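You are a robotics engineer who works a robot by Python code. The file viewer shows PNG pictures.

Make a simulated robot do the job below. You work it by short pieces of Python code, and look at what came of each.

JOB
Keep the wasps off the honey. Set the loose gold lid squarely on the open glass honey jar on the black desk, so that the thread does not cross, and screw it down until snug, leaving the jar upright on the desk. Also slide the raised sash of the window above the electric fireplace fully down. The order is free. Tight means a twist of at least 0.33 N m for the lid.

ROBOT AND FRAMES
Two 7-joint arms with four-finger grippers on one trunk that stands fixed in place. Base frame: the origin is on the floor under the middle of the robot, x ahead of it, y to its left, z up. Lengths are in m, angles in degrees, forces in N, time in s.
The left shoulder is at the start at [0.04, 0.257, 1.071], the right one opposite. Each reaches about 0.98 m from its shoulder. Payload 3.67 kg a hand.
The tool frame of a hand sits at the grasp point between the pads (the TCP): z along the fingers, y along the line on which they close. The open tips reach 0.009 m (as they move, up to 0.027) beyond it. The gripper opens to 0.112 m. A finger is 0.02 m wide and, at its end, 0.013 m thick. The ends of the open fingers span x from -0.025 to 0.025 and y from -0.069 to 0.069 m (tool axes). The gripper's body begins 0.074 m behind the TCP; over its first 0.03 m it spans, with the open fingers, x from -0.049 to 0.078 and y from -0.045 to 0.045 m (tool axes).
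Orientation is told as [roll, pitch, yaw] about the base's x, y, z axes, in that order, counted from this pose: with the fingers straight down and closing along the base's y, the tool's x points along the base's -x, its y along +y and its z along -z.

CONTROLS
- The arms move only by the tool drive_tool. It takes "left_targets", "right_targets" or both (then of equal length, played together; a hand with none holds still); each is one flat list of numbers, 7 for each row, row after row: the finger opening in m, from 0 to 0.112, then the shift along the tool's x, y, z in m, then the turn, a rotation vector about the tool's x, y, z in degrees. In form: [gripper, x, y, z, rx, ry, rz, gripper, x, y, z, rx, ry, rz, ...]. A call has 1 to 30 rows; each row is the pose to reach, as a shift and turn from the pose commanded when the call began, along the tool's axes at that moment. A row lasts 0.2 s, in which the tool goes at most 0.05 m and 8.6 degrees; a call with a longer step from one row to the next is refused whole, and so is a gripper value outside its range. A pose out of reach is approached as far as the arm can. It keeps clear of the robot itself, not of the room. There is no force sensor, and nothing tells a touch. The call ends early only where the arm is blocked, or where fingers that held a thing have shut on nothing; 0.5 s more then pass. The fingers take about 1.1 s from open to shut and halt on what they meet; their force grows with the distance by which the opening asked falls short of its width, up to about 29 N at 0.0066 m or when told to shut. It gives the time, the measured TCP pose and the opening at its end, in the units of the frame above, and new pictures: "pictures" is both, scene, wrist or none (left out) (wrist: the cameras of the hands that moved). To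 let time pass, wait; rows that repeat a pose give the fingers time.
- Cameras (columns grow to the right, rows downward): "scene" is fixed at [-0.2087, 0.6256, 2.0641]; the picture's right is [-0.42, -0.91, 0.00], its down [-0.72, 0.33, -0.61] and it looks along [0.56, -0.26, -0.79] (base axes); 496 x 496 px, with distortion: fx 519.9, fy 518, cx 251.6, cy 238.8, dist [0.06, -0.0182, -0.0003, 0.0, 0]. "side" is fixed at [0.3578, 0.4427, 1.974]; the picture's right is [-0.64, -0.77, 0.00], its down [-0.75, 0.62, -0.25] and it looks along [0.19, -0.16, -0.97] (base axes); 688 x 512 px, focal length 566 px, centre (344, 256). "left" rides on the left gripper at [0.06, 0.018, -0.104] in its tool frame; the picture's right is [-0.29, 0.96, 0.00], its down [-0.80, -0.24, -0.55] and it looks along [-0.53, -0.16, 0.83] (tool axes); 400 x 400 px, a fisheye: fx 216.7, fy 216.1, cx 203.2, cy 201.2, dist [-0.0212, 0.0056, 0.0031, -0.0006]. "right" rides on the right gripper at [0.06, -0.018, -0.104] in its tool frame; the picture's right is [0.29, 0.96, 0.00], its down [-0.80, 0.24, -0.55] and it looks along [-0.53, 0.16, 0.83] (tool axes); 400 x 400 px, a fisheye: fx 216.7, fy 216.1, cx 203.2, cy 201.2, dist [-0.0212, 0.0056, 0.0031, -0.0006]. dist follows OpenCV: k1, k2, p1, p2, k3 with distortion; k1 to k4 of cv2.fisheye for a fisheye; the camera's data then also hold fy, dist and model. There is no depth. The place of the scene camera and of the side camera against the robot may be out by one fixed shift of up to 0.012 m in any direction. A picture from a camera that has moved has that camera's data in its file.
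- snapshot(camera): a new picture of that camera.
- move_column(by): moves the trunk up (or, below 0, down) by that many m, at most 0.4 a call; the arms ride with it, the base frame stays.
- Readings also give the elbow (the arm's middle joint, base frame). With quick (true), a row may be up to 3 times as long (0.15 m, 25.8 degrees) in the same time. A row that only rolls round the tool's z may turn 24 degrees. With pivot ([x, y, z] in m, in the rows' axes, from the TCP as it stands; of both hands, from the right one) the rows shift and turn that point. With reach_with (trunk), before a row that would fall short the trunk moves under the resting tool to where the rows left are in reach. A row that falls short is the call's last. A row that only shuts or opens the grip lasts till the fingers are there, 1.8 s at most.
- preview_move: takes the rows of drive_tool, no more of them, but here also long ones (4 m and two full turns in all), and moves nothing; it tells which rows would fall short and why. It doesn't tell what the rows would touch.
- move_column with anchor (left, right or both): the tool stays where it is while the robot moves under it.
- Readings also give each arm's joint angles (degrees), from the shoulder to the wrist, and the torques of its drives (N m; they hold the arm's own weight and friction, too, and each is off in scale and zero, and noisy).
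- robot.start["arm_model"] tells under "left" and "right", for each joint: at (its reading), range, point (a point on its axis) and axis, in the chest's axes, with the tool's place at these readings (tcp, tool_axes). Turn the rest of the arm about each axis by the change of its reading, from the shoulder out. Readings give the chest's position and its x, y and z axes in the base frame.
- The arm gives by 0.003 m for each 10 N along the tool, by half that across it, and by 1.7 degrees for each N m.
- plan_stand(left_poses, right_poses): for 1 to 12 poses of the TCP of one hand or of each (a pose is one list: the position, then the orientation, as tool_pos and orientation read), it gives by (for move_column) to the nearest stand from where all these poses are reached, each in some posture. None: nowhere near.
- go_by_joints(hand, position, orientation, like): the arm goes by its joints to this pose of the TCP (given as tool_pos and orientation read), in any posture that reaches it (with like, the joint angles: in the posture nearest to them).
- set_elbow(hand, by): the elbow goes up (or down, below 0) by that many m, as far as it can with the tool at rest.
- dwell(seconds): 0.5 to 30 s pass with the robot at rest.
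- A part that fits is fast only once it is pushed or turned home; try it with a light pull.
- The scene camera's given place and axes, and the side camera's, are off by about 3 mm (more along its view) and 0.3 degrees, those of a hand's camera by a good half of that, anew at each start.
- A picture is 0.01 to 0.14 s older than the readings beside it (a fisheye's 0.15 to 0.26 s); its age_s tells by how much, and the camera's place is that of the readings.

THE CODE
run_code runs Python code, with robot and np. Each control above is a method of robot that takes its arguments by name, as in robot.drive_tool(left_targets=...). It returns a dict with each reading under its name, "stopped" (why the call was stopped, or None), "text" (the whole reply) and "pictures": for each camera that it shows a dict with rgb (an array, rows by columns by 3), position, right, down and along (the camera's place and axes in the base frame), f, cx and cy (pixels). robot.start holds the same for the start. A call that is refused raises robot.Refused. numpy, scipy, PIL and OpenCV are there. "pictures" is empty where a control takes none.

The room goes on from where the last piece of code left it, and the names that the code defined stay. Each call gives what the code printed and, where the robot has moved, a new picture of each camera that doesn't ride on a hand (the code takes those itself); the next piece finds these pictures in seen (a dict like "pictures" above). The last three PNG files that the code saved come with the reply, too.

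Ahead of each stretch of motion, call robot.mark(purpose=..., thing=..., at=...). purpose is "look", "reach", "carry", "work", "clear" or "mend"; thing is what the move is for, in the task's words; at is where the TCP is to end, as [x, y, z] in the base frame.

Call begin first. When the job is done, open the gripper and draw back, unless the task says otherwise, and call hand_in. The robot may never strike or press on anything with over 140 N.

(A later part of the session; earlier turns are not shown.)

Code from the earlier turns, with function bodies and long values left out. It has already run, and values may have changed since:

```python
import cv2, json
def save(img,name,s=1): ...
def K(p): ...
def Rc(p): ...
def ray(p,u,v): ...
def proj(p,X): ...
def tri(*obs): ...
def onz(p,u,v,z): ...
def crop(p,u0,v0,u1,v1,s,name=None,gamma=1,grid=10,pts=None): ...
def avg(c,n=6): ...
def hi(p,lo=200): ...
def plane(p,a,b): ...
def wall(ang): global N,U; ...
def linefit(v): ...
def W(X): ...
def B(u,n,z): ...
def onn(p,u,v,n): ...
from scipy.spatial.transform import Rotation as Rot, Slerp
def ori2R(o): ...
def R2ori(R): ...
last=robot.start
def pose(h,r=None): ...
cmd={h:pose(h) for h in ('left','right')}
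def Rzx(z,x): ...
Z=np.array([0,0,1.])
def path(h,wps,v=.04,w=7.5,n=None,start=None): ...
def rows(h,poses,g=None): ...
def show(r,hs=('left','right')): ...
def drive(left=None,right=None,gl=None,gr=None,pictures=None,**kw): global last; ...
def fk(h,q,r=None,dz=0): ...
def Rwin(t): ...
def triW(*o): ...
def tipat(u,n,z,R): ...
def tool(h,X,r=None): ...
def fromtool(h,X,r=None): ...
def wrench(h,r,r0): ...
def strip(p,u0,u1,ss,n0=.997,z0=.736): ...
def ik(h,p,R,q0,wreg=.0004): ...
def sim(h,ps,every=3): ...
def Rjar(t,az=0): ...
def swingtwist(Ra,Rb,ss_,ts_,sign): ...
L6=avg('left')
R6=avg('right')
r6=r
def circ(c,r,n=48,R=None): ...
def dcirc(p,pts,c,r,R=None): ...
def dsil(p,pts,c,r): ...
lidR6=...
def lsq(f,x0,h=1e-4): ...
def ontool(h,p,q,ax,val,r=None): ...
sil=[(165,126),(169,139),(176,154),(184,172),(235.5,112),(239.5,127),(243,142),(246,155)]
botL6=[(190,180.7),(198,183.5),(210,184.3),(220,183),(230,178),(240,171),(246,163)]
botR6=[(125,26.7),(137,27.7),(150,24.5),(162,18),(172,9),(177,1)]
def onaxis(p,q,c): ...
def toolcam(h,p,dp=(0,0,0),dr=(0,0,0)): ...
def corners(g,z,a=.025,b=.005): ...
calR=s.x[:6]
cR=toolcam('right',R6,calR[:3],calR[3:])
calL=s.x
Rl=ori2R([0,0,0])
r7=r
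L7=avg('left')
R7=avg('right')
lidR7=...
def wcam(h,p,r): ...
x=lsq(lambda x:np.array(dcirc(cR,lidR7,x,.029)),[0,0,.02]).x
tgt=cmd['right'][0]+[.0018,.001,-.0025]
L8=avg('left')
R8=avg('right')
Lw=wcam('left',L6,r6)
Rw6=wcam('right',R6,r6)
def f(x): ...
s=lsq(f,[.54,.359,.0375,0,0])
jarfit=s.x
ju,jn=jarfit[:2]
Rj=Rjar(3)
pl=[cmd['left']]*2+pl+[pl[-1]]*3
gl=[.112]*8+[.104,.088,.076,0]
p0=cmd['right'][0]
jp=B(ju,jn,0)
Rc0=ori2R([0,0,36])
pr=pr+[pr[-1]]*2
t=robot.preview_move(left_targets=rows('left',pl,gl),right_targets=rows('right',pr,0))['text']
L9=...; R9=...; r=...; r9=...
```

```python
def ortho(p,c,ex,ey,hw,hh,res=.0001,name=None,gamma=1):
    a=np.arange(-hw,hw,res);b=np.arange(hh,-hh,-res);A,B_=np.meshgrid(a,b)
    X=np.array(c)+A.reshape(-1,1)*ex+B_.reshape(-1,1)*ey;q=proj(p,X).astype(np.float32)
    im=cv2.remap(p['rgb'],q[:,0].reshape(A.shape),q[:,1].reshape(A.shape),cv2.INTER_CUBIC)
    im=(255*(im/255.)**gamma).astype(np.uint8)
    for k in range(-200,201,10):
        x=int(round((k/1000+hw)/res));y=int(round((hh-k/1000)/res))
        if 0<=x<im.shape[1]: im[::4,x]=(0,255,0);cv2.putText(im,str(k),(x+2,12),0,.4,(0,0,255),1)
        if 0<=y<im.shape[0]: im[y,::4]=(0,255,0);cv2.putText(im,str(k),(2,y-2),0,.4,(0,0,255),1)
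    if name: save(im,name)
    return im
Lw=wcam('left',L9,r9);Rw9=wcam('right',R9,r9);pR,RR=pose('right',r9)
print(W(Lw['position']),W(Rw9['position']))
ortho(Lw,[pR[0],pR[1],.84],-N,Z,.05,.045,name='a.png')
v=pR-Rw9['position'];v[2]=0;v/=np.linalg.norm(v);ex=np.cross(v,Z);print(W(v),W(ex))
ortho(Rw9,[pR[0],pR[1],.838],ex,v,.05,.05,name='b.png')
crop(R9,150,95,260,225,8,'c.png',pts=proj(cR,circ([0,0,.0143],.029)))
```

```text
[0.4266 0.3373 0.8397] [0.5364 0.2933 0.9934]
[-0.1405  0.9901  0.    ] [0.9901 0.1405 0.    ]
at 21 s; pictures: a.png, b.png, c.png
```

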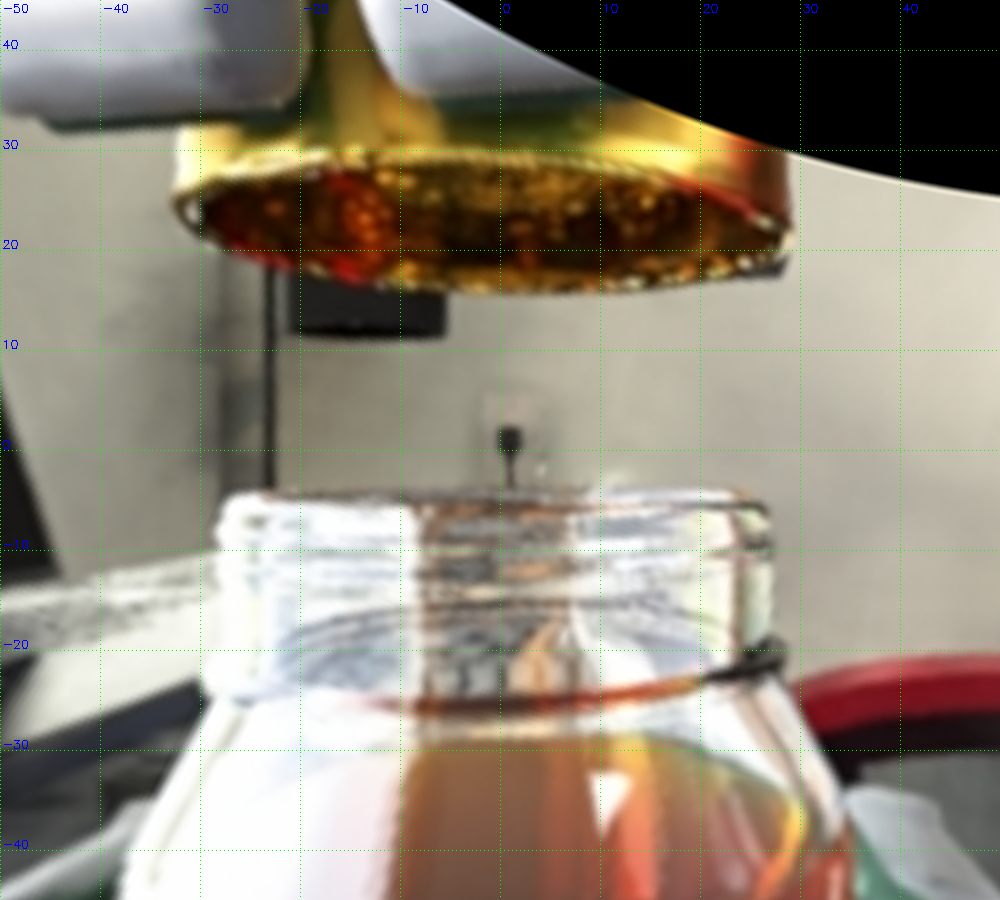

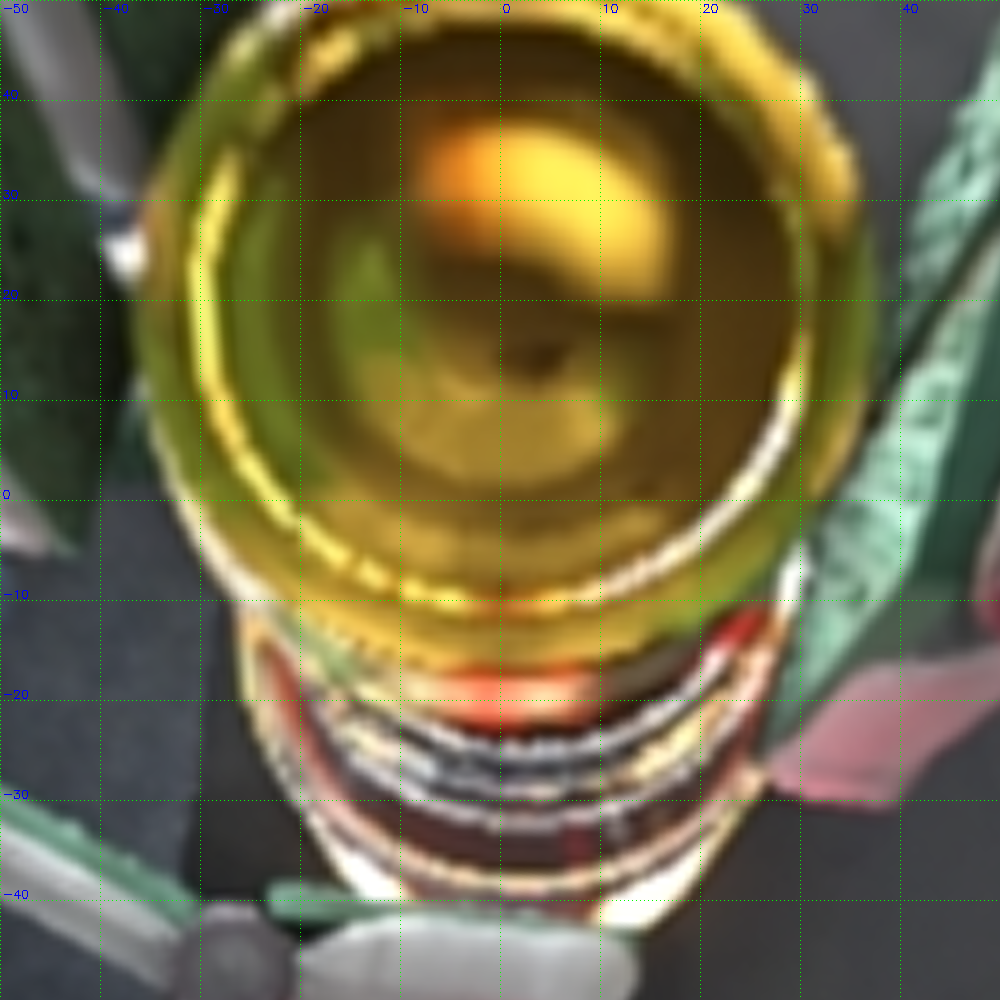

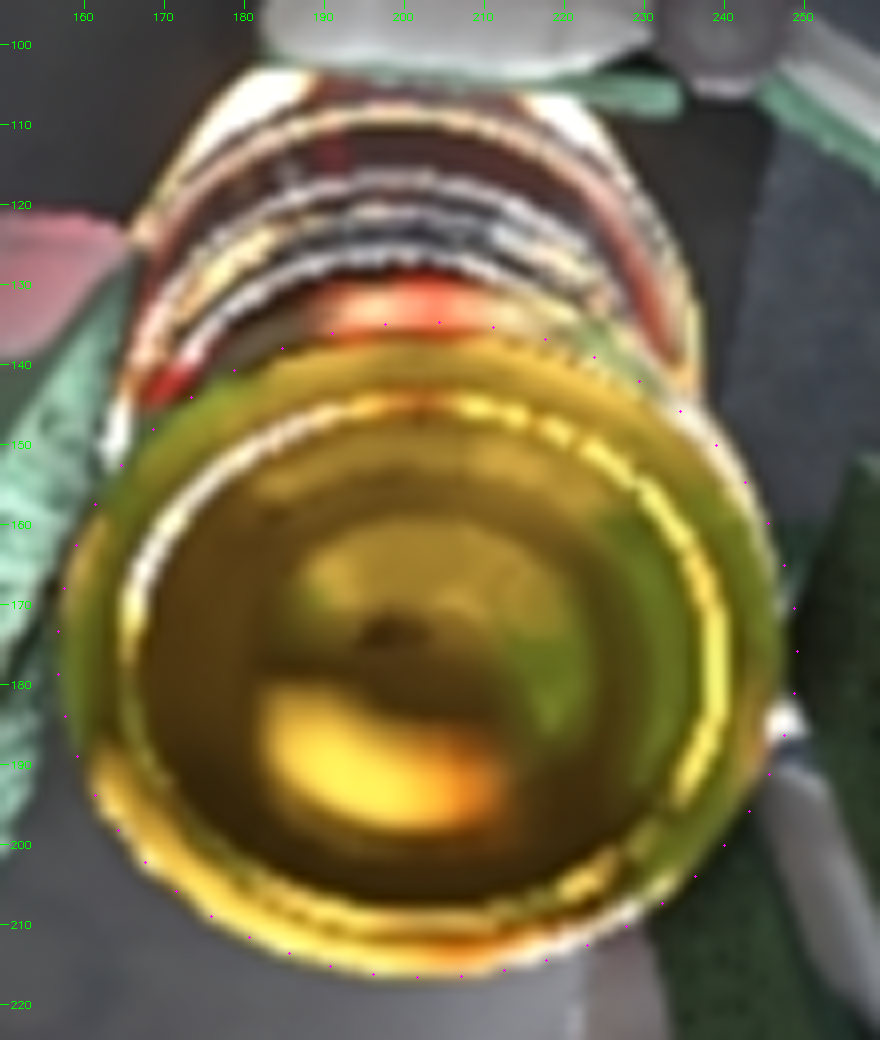

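```python
c9=np.array([pR[0],pR[1],.84])
def o2p(p,c,pts): return proj(p,[c-N*a/1000+Z*b/1000 for a,b in pts])
rim=o2p(Lw,c9,[(-32.8,24.3),(-30,21),(-25,19.2),(-3,15.8),(3,15.6),(10,15.8),(20,17),(26,18.8),(29.2,21.3),(-18,29.2),(-8,29.8),(5,29.2),(17,27)])
def f(x):
    R=Rot.from_rotvec(U*x[3]+N*x[4]).as_matrix();return np.r_[dcirc(Lw,rim,B(*x[:3]),x[5],R),(x[0]-.5275)/.001]
s=lsq(f,[.5275,.357,.861,0,0,.0295]);print(s.x.round(4),np.degrees(s.x[3:5]),s.fun.round(1))
crop(L9,60,0,250,150,5,'a.png',pts=np.r_[proj(Lw,circ(B(*s.x[:3]),s.x[5])),proj(Lw,circ(B(.529,.3558,.835),.026))])
ortho(Lw,[pR[0],pR[1],.80],-N,Z,.05,.08,res=.00015,name='b.png')
```

```text
[ 0.5275  0.3561  0.8607 -0.0012  0.012   0.0291] [-0.07142147  0.6891494 ] [ 0.  -0.   0.2 -0.2 -0.2 -0.1  0.2  0.5 -0.3  0.  -0.2 -0.2  0.6  0. ]
at 21 s; pictures: a.png, b.png
```

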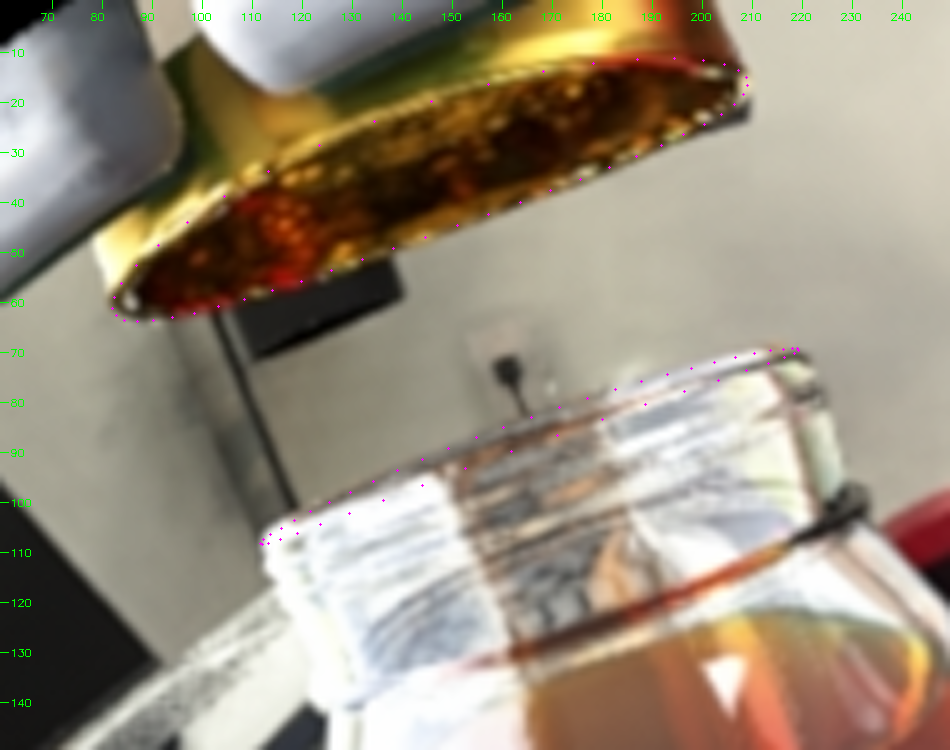

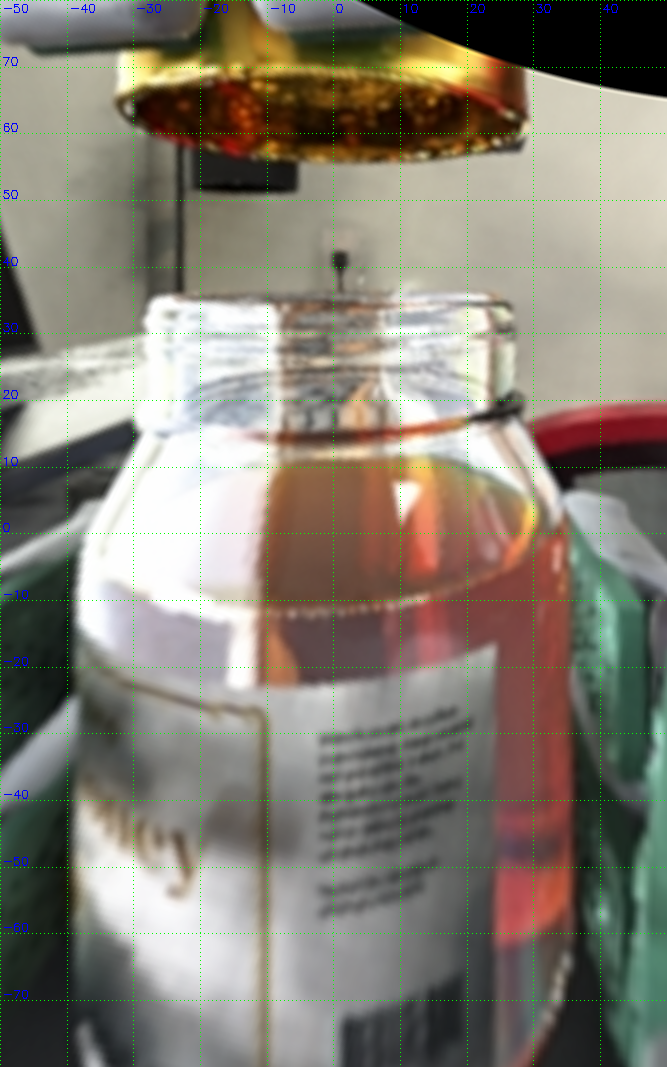

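```python
Rc1=ori2R([-.3,0,36])
p0=cmd['right'][0];tg=p0+B(.0017,-.0008,-.022)
robot.mark(purpose='carry',thing='gold lid onto the honey jar',at=list(map(float,tg-Z*.012)))
r=drive(right=[(p0+B(.0012,-.0005,-.008),Rc1),(tg+Z*.005,Rc1),(tg,Rc1)],gr=0);r10=r
def look(r,zc=.84):
    Lp=wcam('left',avg('left',4),r);Rp=wcam('right',avg('right',4),r);pR,RR=pose('right',r)
    ortho(Lp,[c9[0],c9[1],zc],-N,Z,.05,.035,name='a.png')
    v=pR-Rp['position'];v[2]=0;v/=np.linalg.norm(v);ex=np.cross(v,Z)
    ortho(Rp,[pR[0],pR[1],.82],ex,v,.05,.05,name='b.png')
    print('left',W(r['left_tool_pos']),r['left_joint torques'],r['left_finger_gap'])
    return Lp,Rp
L10,R10=look(r)
```

```text
t 22.0 stopped None chest [0.0063, -0.0001, 1.0694]
right pos [ 0.6246 -0.1209  0.8664] W [0.5284 0.3543 0.8664] ori [0.0, -0.2, 35.9] gap 0.0583 
  err mm(W) [-1.4 -1.9  0.4] rot(tool) [-0.3 -0.2  0.1] 
  q [92.9, 32.9, -91.0, 85.9, -87.9, 90.4, -162.9] tq [18.88, 0.76, 20.23, 0.53, -0.08, -0.21, 0.21] elbow [0.3526, -0.4213, 1.083]
left [0.5239 0.3555 0.7747] [20.51, -2.14, 16.66, 5.34, -1.06, -0.43, -0.06] 0.0688
at 22 s; pictures: scene, side, a.png, b.png
```

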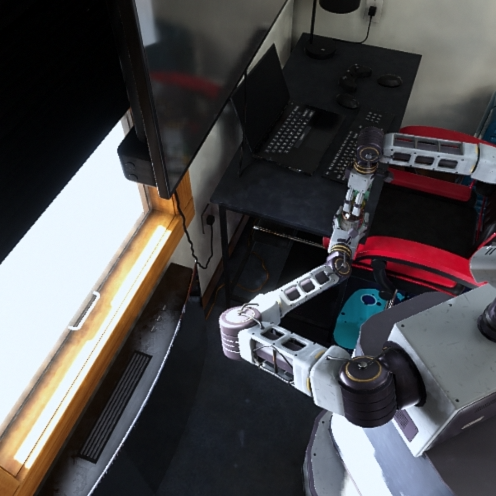

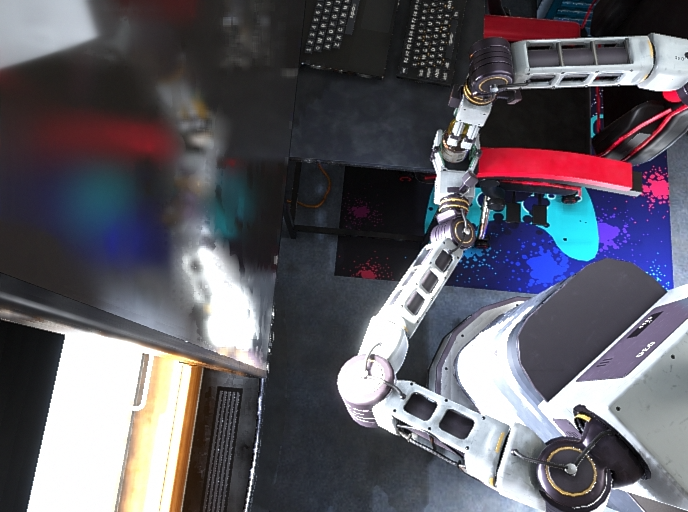

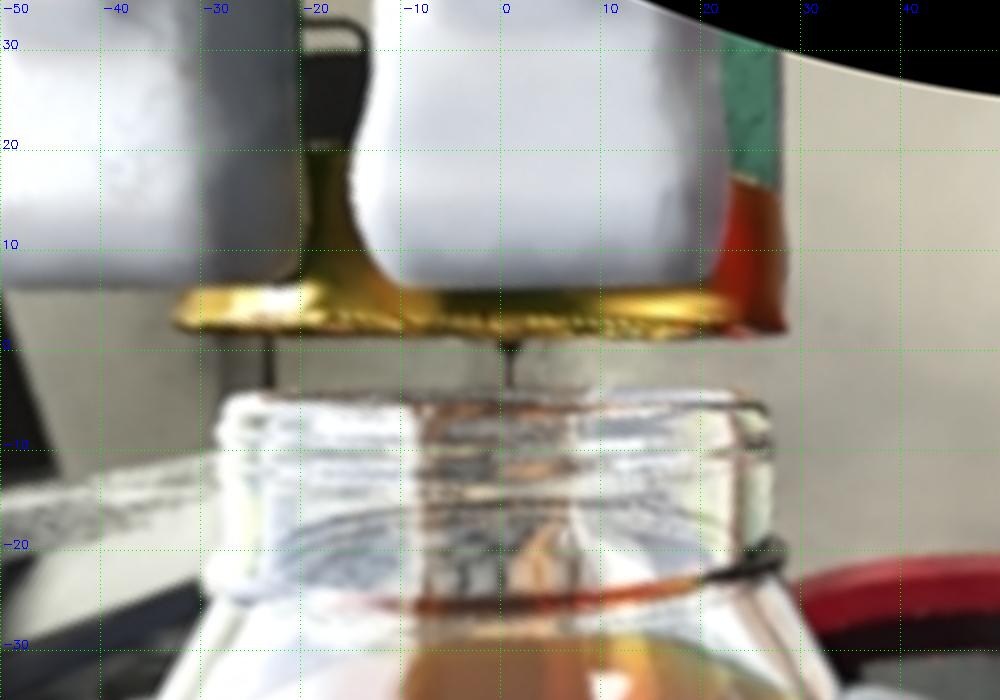

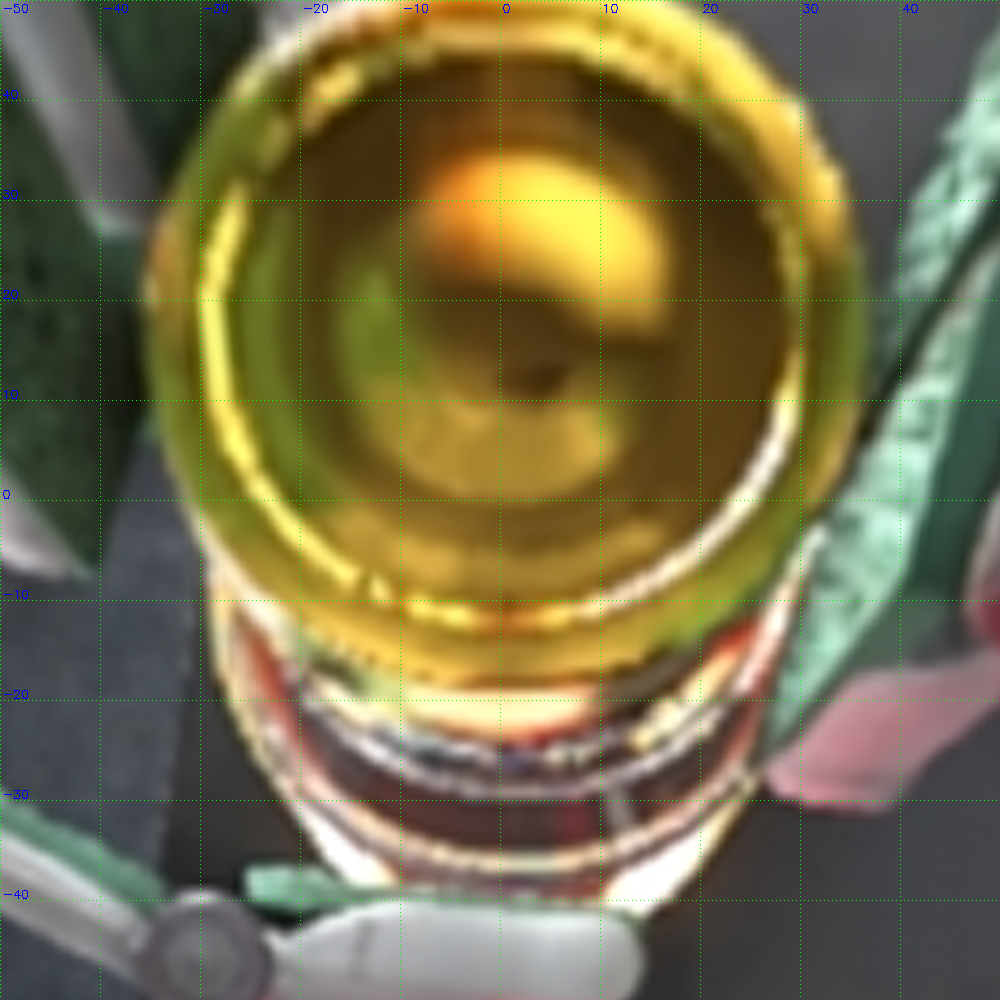

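```python
p0=cmd['right'][0]
r=drive(right=[(p0+B(.0007,-.0014,-dz),Rc1) for dz in (.002,.006,.010,.014)],gr=0);r11=r
L11,R11=look(r);print(W(wrench('right',r,r10)))
```

```text
t 23.2 stopped None chest [0.0059, 0.0005, 1.0695]
right pos [ 0.6254 -0.1218  0.8585] W [0.5296 0.3543 0.8585] ori [-0.1, -0.3, 35.9] gap 0.0583 
  err mm(W) [-0.9 -0.6  6.5] rot(tool) [-0.2 -0.3  0.1] 
  q [93.1, 33.0, -92.6, 85.9, -87.7, 88.8, -163.1] tq [15.38, 0.74, 15.49, -0.11, -0.14, 0.07, 0.13] elbow [0.3541, -0.4225, 1.0862]
left [0.524  0.3553 0.7747] [20.86, -2.06, 16.88, 5.1, -0.91, -0.4, -0.08] 0.0688
[ 1.2408 -0.0166 -7.9215]
at 23 s; pictures: scene, side, a.png, b.png
```

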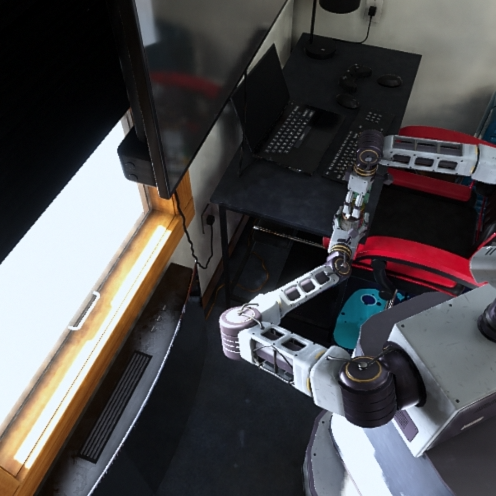

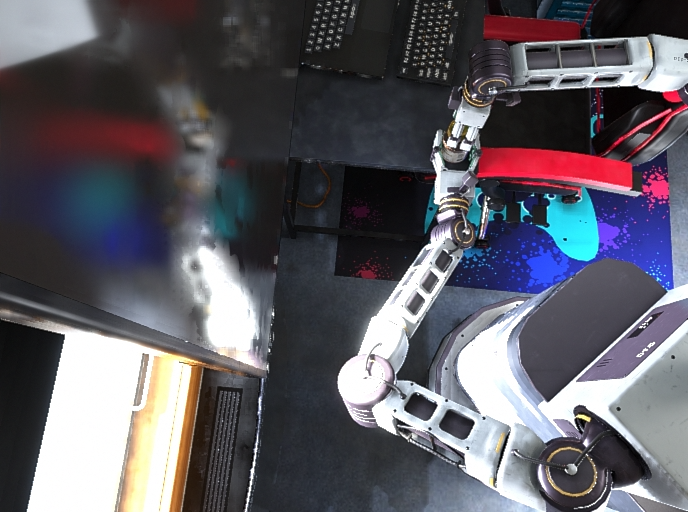

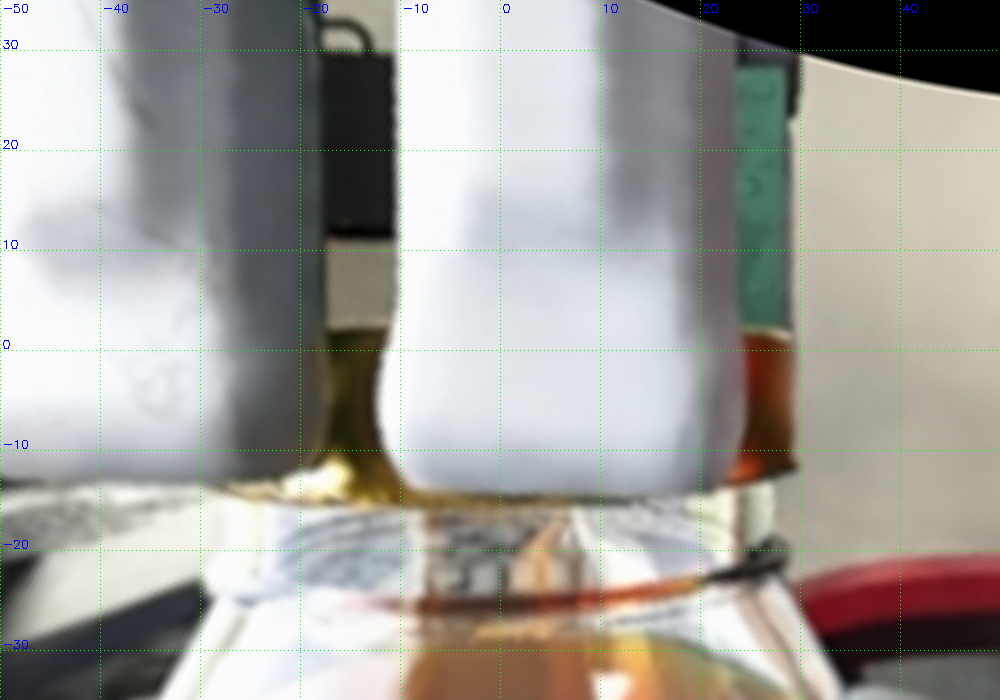

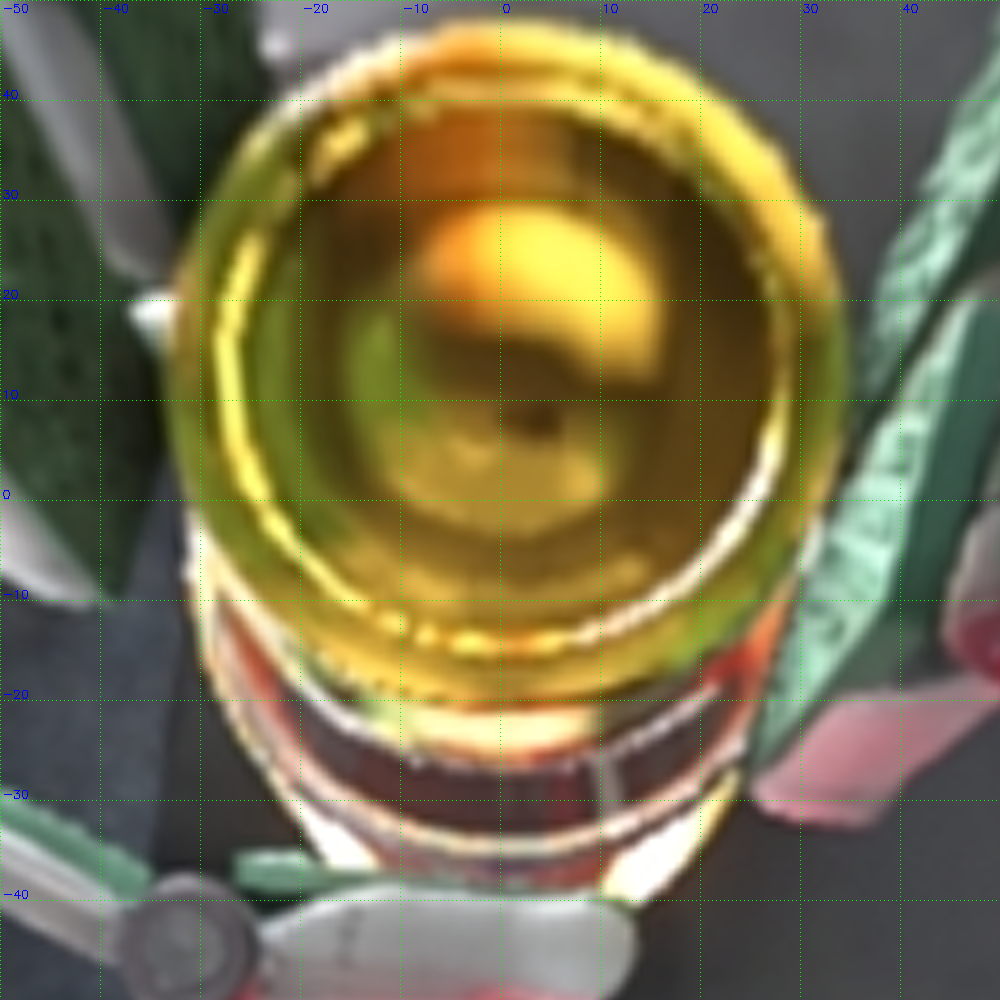

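```python
turned=0
def twist(angs,g=0):
    global turned
    p,R=cmd['right']
    a=[]
    for x in angs: a+=[g,0,0,0,0,0,float(x)]
    global last
    r=robot.drive_tool(right_targets=a);last=r
    cmd['right']=(p,R@Rot.from_rotvec([0,0,angs[-1]],degrees=True).as_matrix());turned+=angs[-1]
    print('turned',turned);show(r,['right']);print('  left',r['left_orientation'],r['left_joint torques'])
    if r['stopped']: print(r['text'])
    return r
angs=[8,22,42,65,88,111,134,157,180]
print(robot.preview_move(right_targets=sum([[0,0,0,0,0,0,x] for x in angs+[200,220,240,260,280,300,320]],[]))['text'])
robot.mark(purpose='work',thing='gold lid, screwed down on the honey jar',at=list(map(float,cmd['right'][0])))
r=twist(angs);r12=r
L12,R12=look(r)
crop(L12,0,0,400,400,2.5,'c.png',grid=20)
```

```text
every row is in reach
turned 180
t 25.7 stopped None chest [0.0062, 0.0005, 1.0697]
right pos [ 0.6265 -0.1218  0.8549] W [0.5304 0.355  0.8549] ori [-0.2, 0.3, -143.8] gap 0.0583 
  err mm(W) [-0.1  0.2  2.9] rot(tool) [ 0.5  0.3 -0.2] 
  q [93.8, 32.8, -93.9, 85.6, -86.8, 88.0, 16.4] tq [16.53, 1.78, 16.82, -0.45, -0.09, 0.64, 0.28] elbow [0.3518, -0.4227, 1.0894]
  left [-7.6, 87.0, 127.3] [20.54, -0.89, 16.92, 3.98, -0.73, -1.06, 0.14]
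left [0.5241 0.3551 0.7749] [20.54, -0.89, 16.92, 3.98, -0.73, -1.06, 0.14] 0.0688
at 26 s; pictures: scene, side, a.png, b.png, c.png
```

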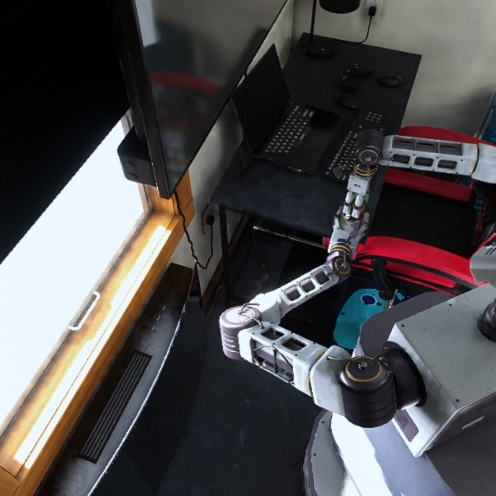

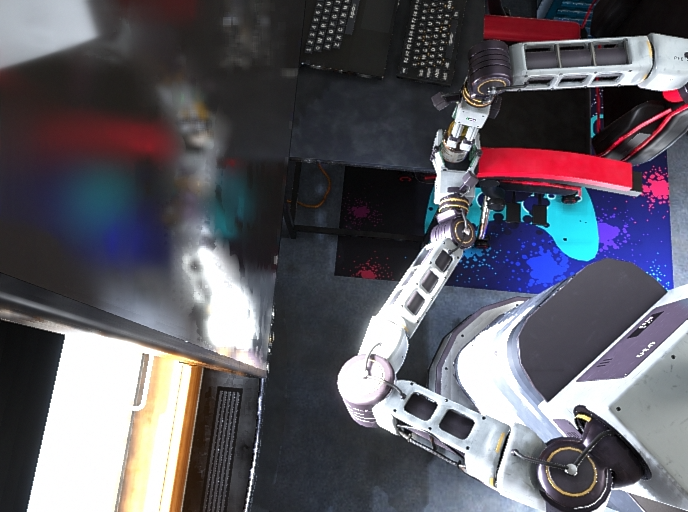

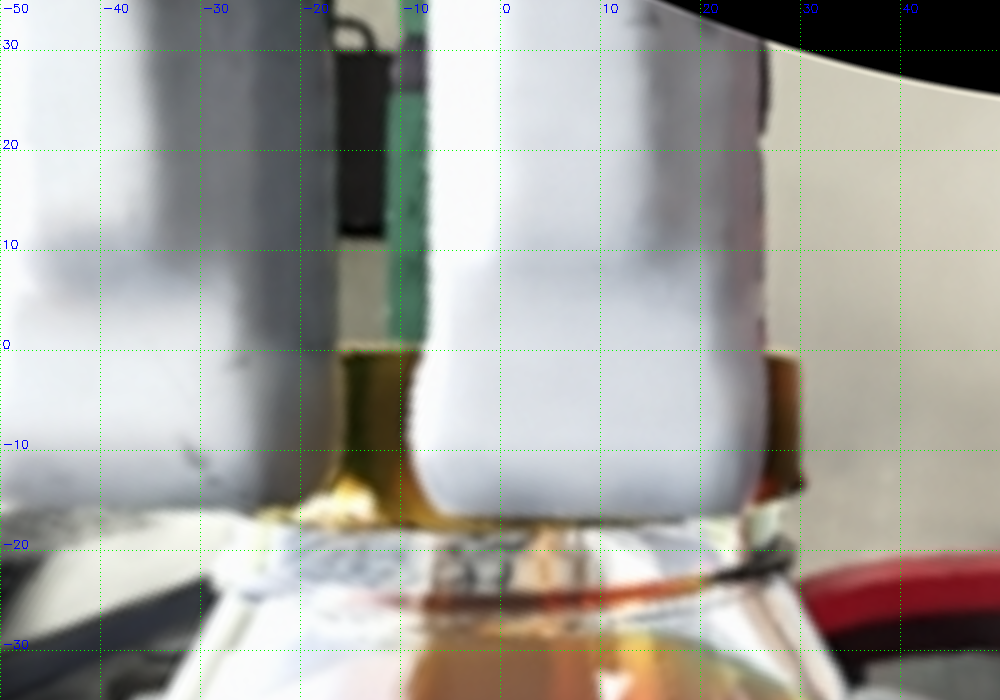

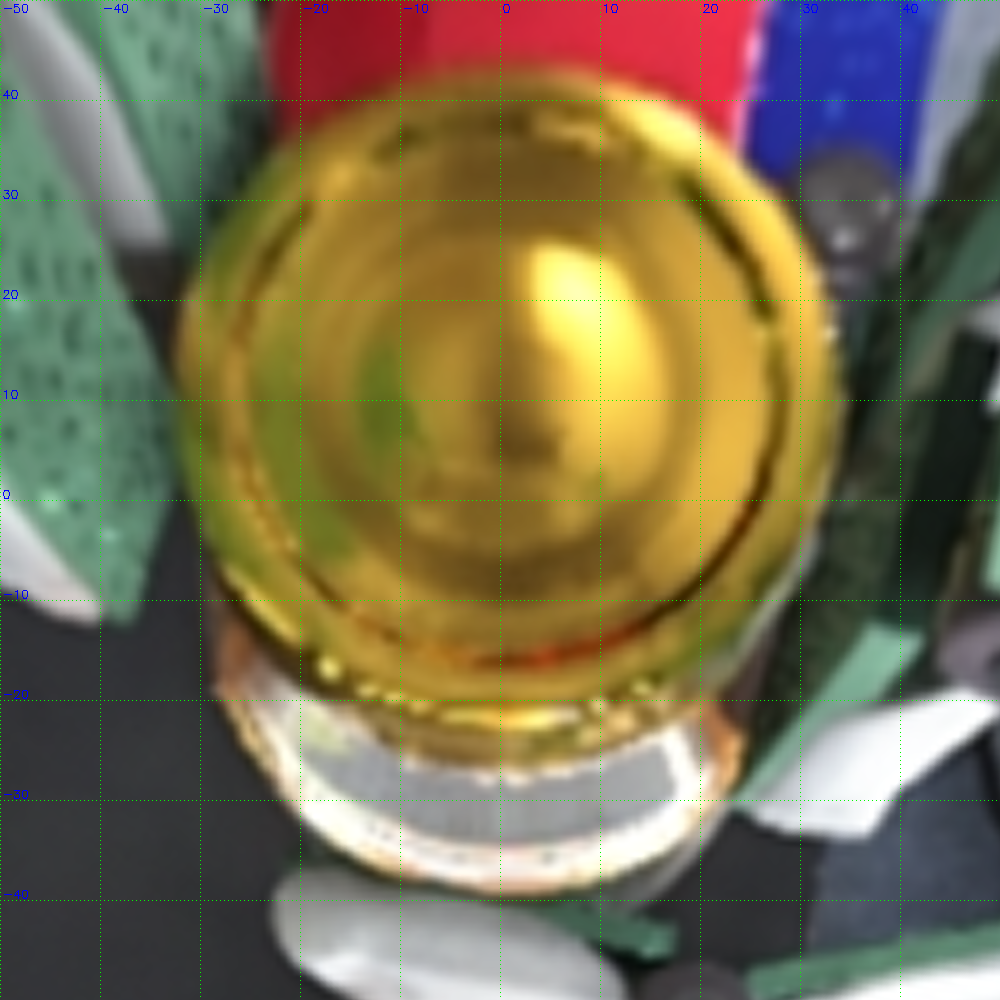

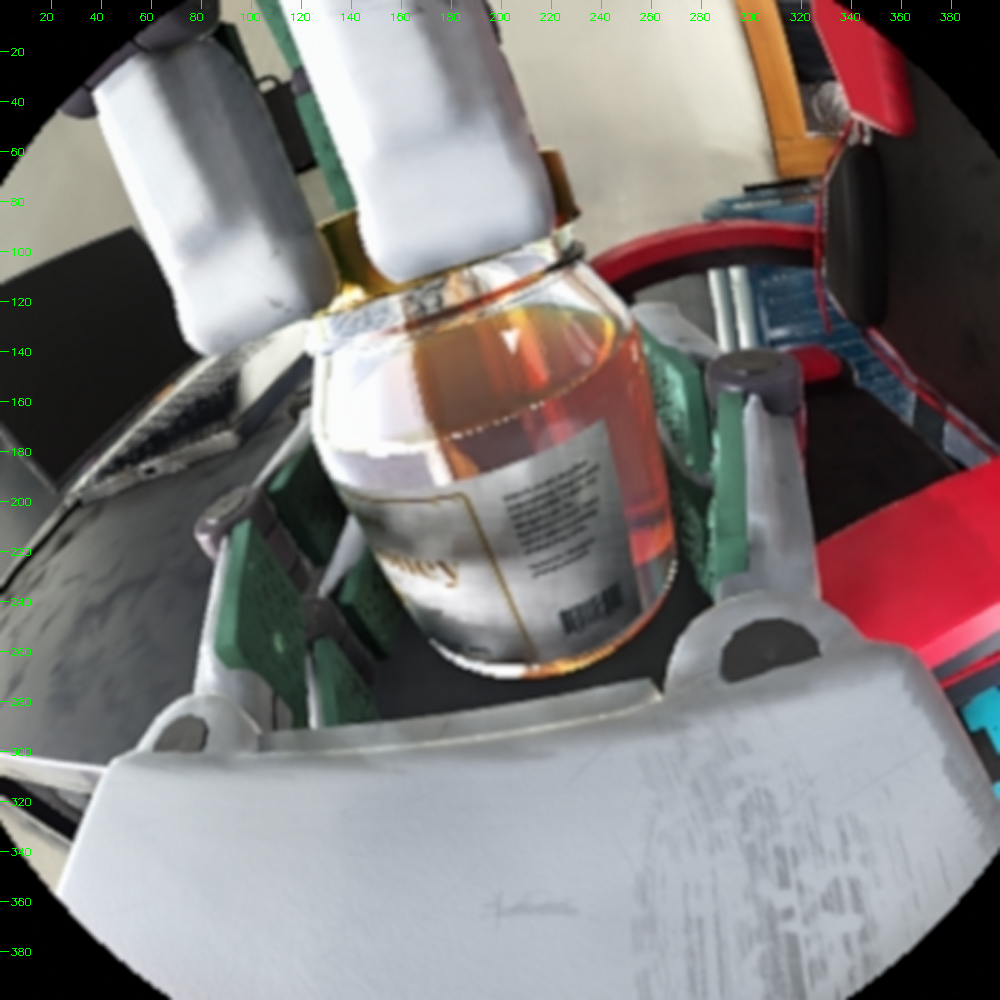

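```python
r=twist([10,32,55,78,90])
while r['right_joint torques'][6]<.55 and turned<=305 and not r['stopped']:
    r=twist([10,20] if turned<300 else [9,18])
r13=r
L13,R13=look(r)
crop(L13,0,0,400,400,2.5,'c.png',grid=20)
```

```text
turned 270
t 27.3 stopped None chest [0.0058, -0.0001, 1.0718]
right pos [ 0.626  -0.1219  0.853 ] W [0.5301 0.3546 0.853 ] ori [-0.2, 0.1, 127.5] gap 0.0583 
  err mm(W) [-0.4 -0.3  1. ] rot(tool) [ 0.21 -0.2  -1.5 ] 
  q [94.5, 32.9, -95.0, 85.9, -86.4, 87.4, 105.3] tq [16.95, 1.21, 17.01, -0.21, 0.39, 0.21, 0.83] elbow [0.353, -0.4213, 1.0949]
  left [-3.7, 87.2, 130.6] [20.93, 0.48, 18.18, 4.15, -0.65, -1.61, -0.06]
left [0.5239 0.3553 0.7751] [20.93, 0.48, 18.18, 4.15, -0.65, -1.61, -0.06] 0.0688
at 27 s; pictures: scene, side, a.png, b.png, c.png
```

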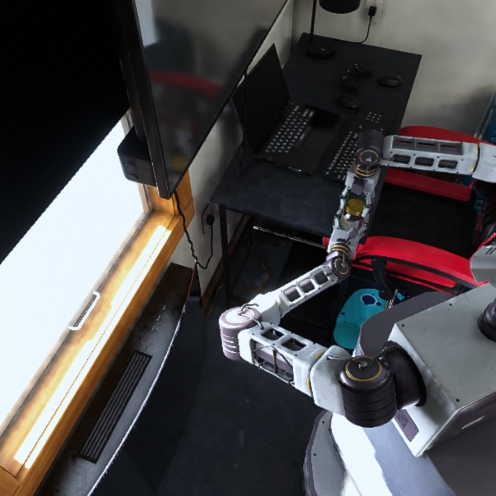

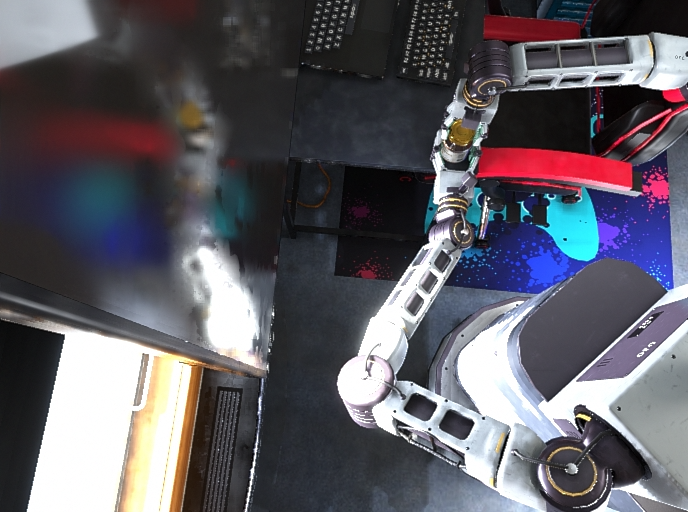

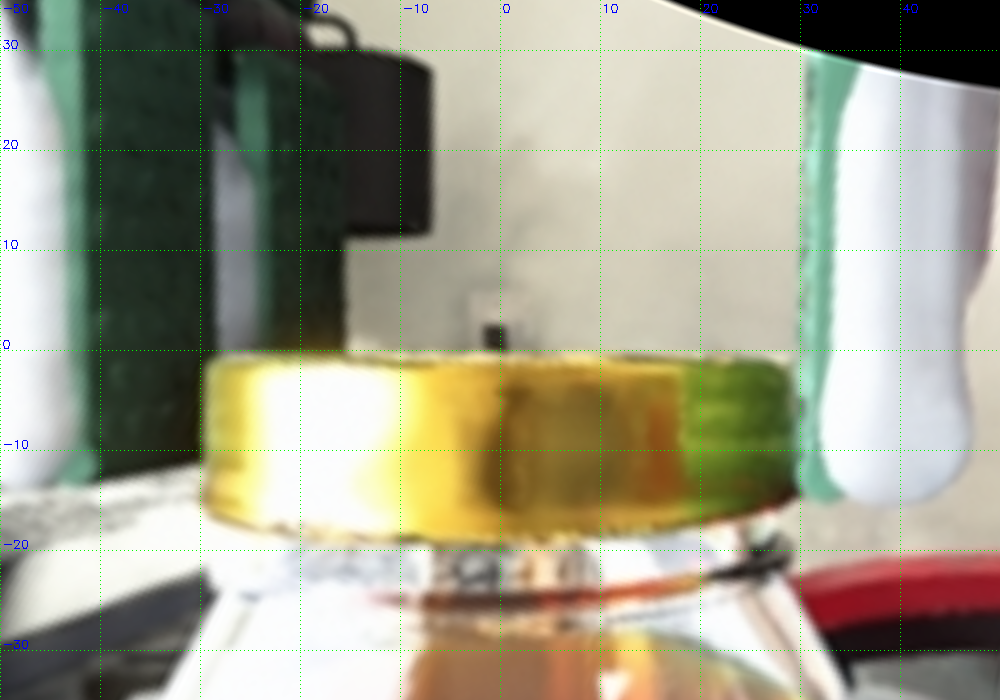

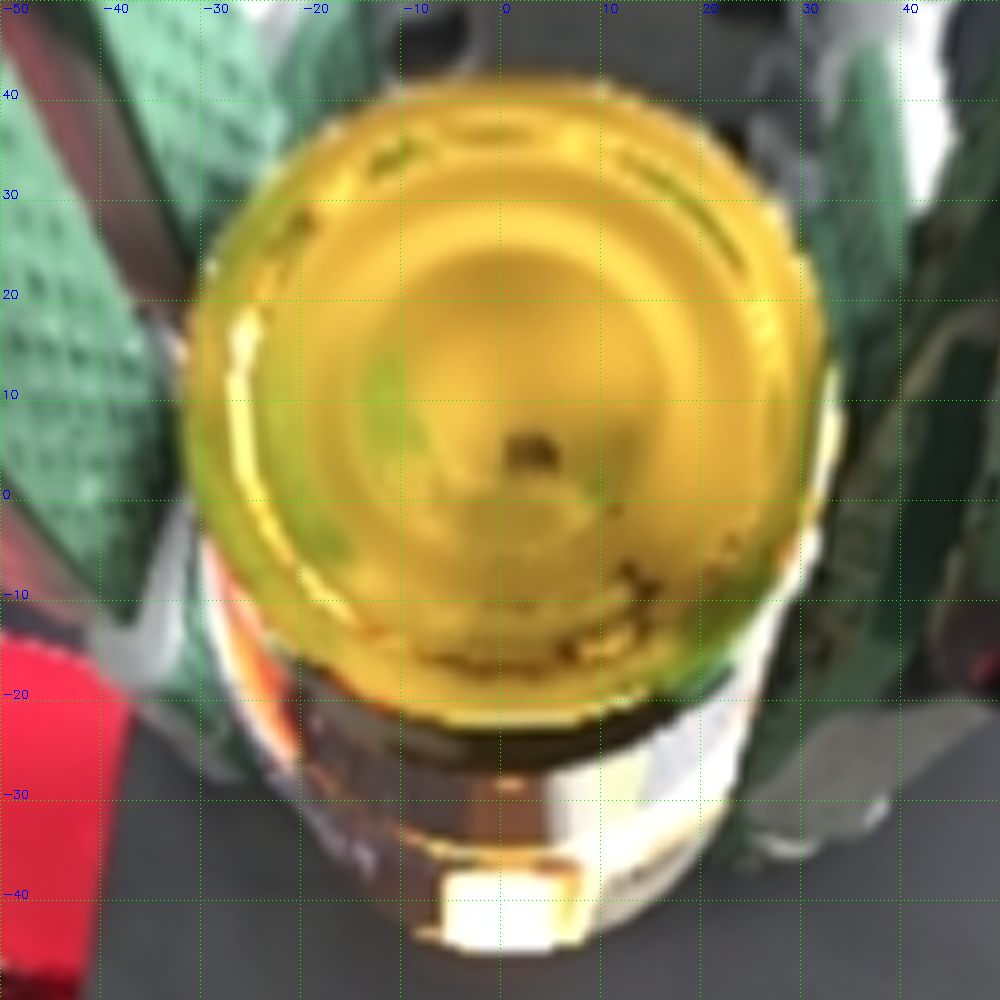

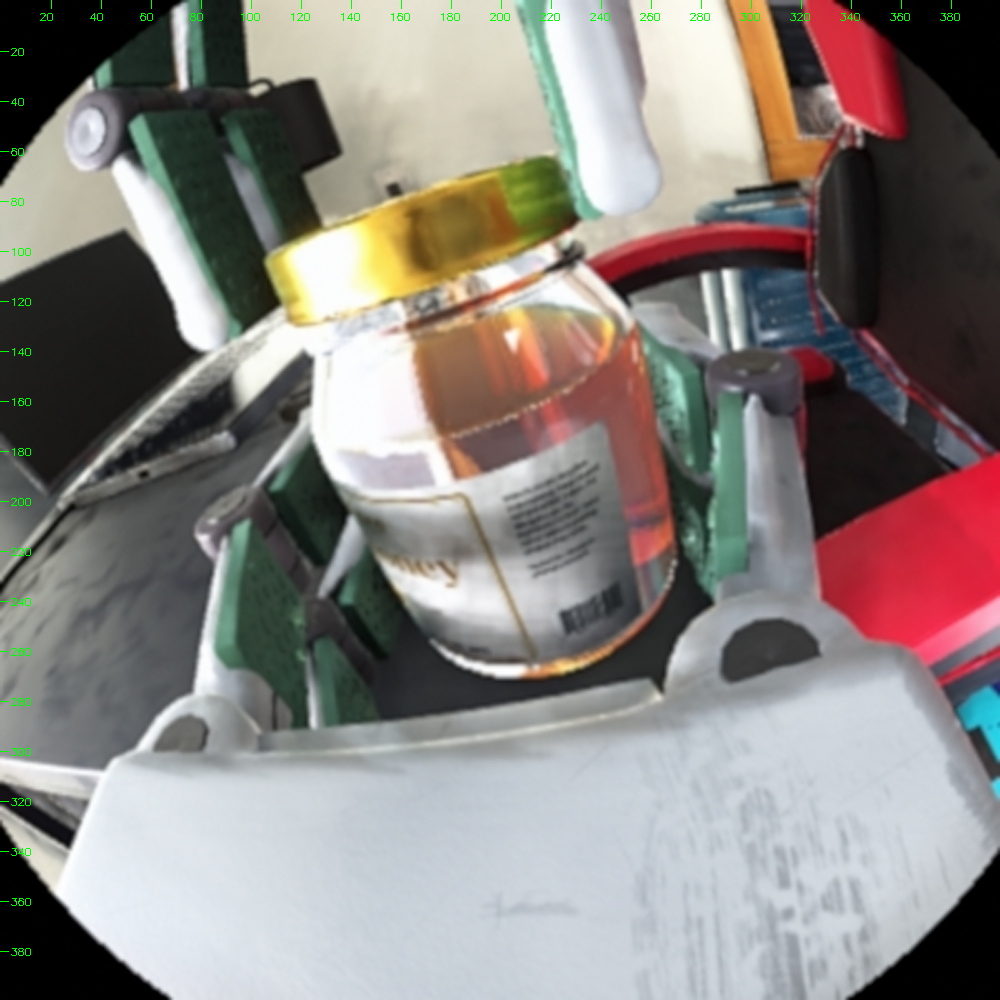

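```python
p0,Rt=cmd['right']
robot.mark(purpose='work',thing='gold lid, checked by a light pull',at=list(map(float,p0+Z*.007)))
r=drive(right=[(p0+Z*.0035,Rt),(p0+Z*.007,Rt)],gr=0);r14=r
L14,R14=look(r);print(W(wrench('right',r,r10)),W(wrench('left',r,r13)))
```

```text
t 28.2 stopped None chest [0.006, 0.0, 1.0717]
right pos [ 0.626  -0.1223  0.8566] W [0.5304 0.3543 0.8566] ori [-0.1, 0.1, 127.1] gap 0.0583 
  err mm(W) [-0.1 -0.5 -2.4] rot(tool) [ 0.1 -0.2 -1.1] 
  q [94.7, 32.8, -94.9, 85.9, -86.3, 87.7, 105.7] tq [20.33, 1.37, 22.29, -0.71, 0.44, 0.73, 0.78] elbow [0.3528, -0.4186, 1.0936]
left [0.5236 0.3536 0.7768] [19.41, 0.19, 16.35, 2.55, -0.44, -1.25, -0.05] 0.0688
[ 0.7556 -1.1556  3.6817] [ 4.9552  0.0488 -4.6757]
at 28 s; pictures: scene, side, a.png, b.png
```

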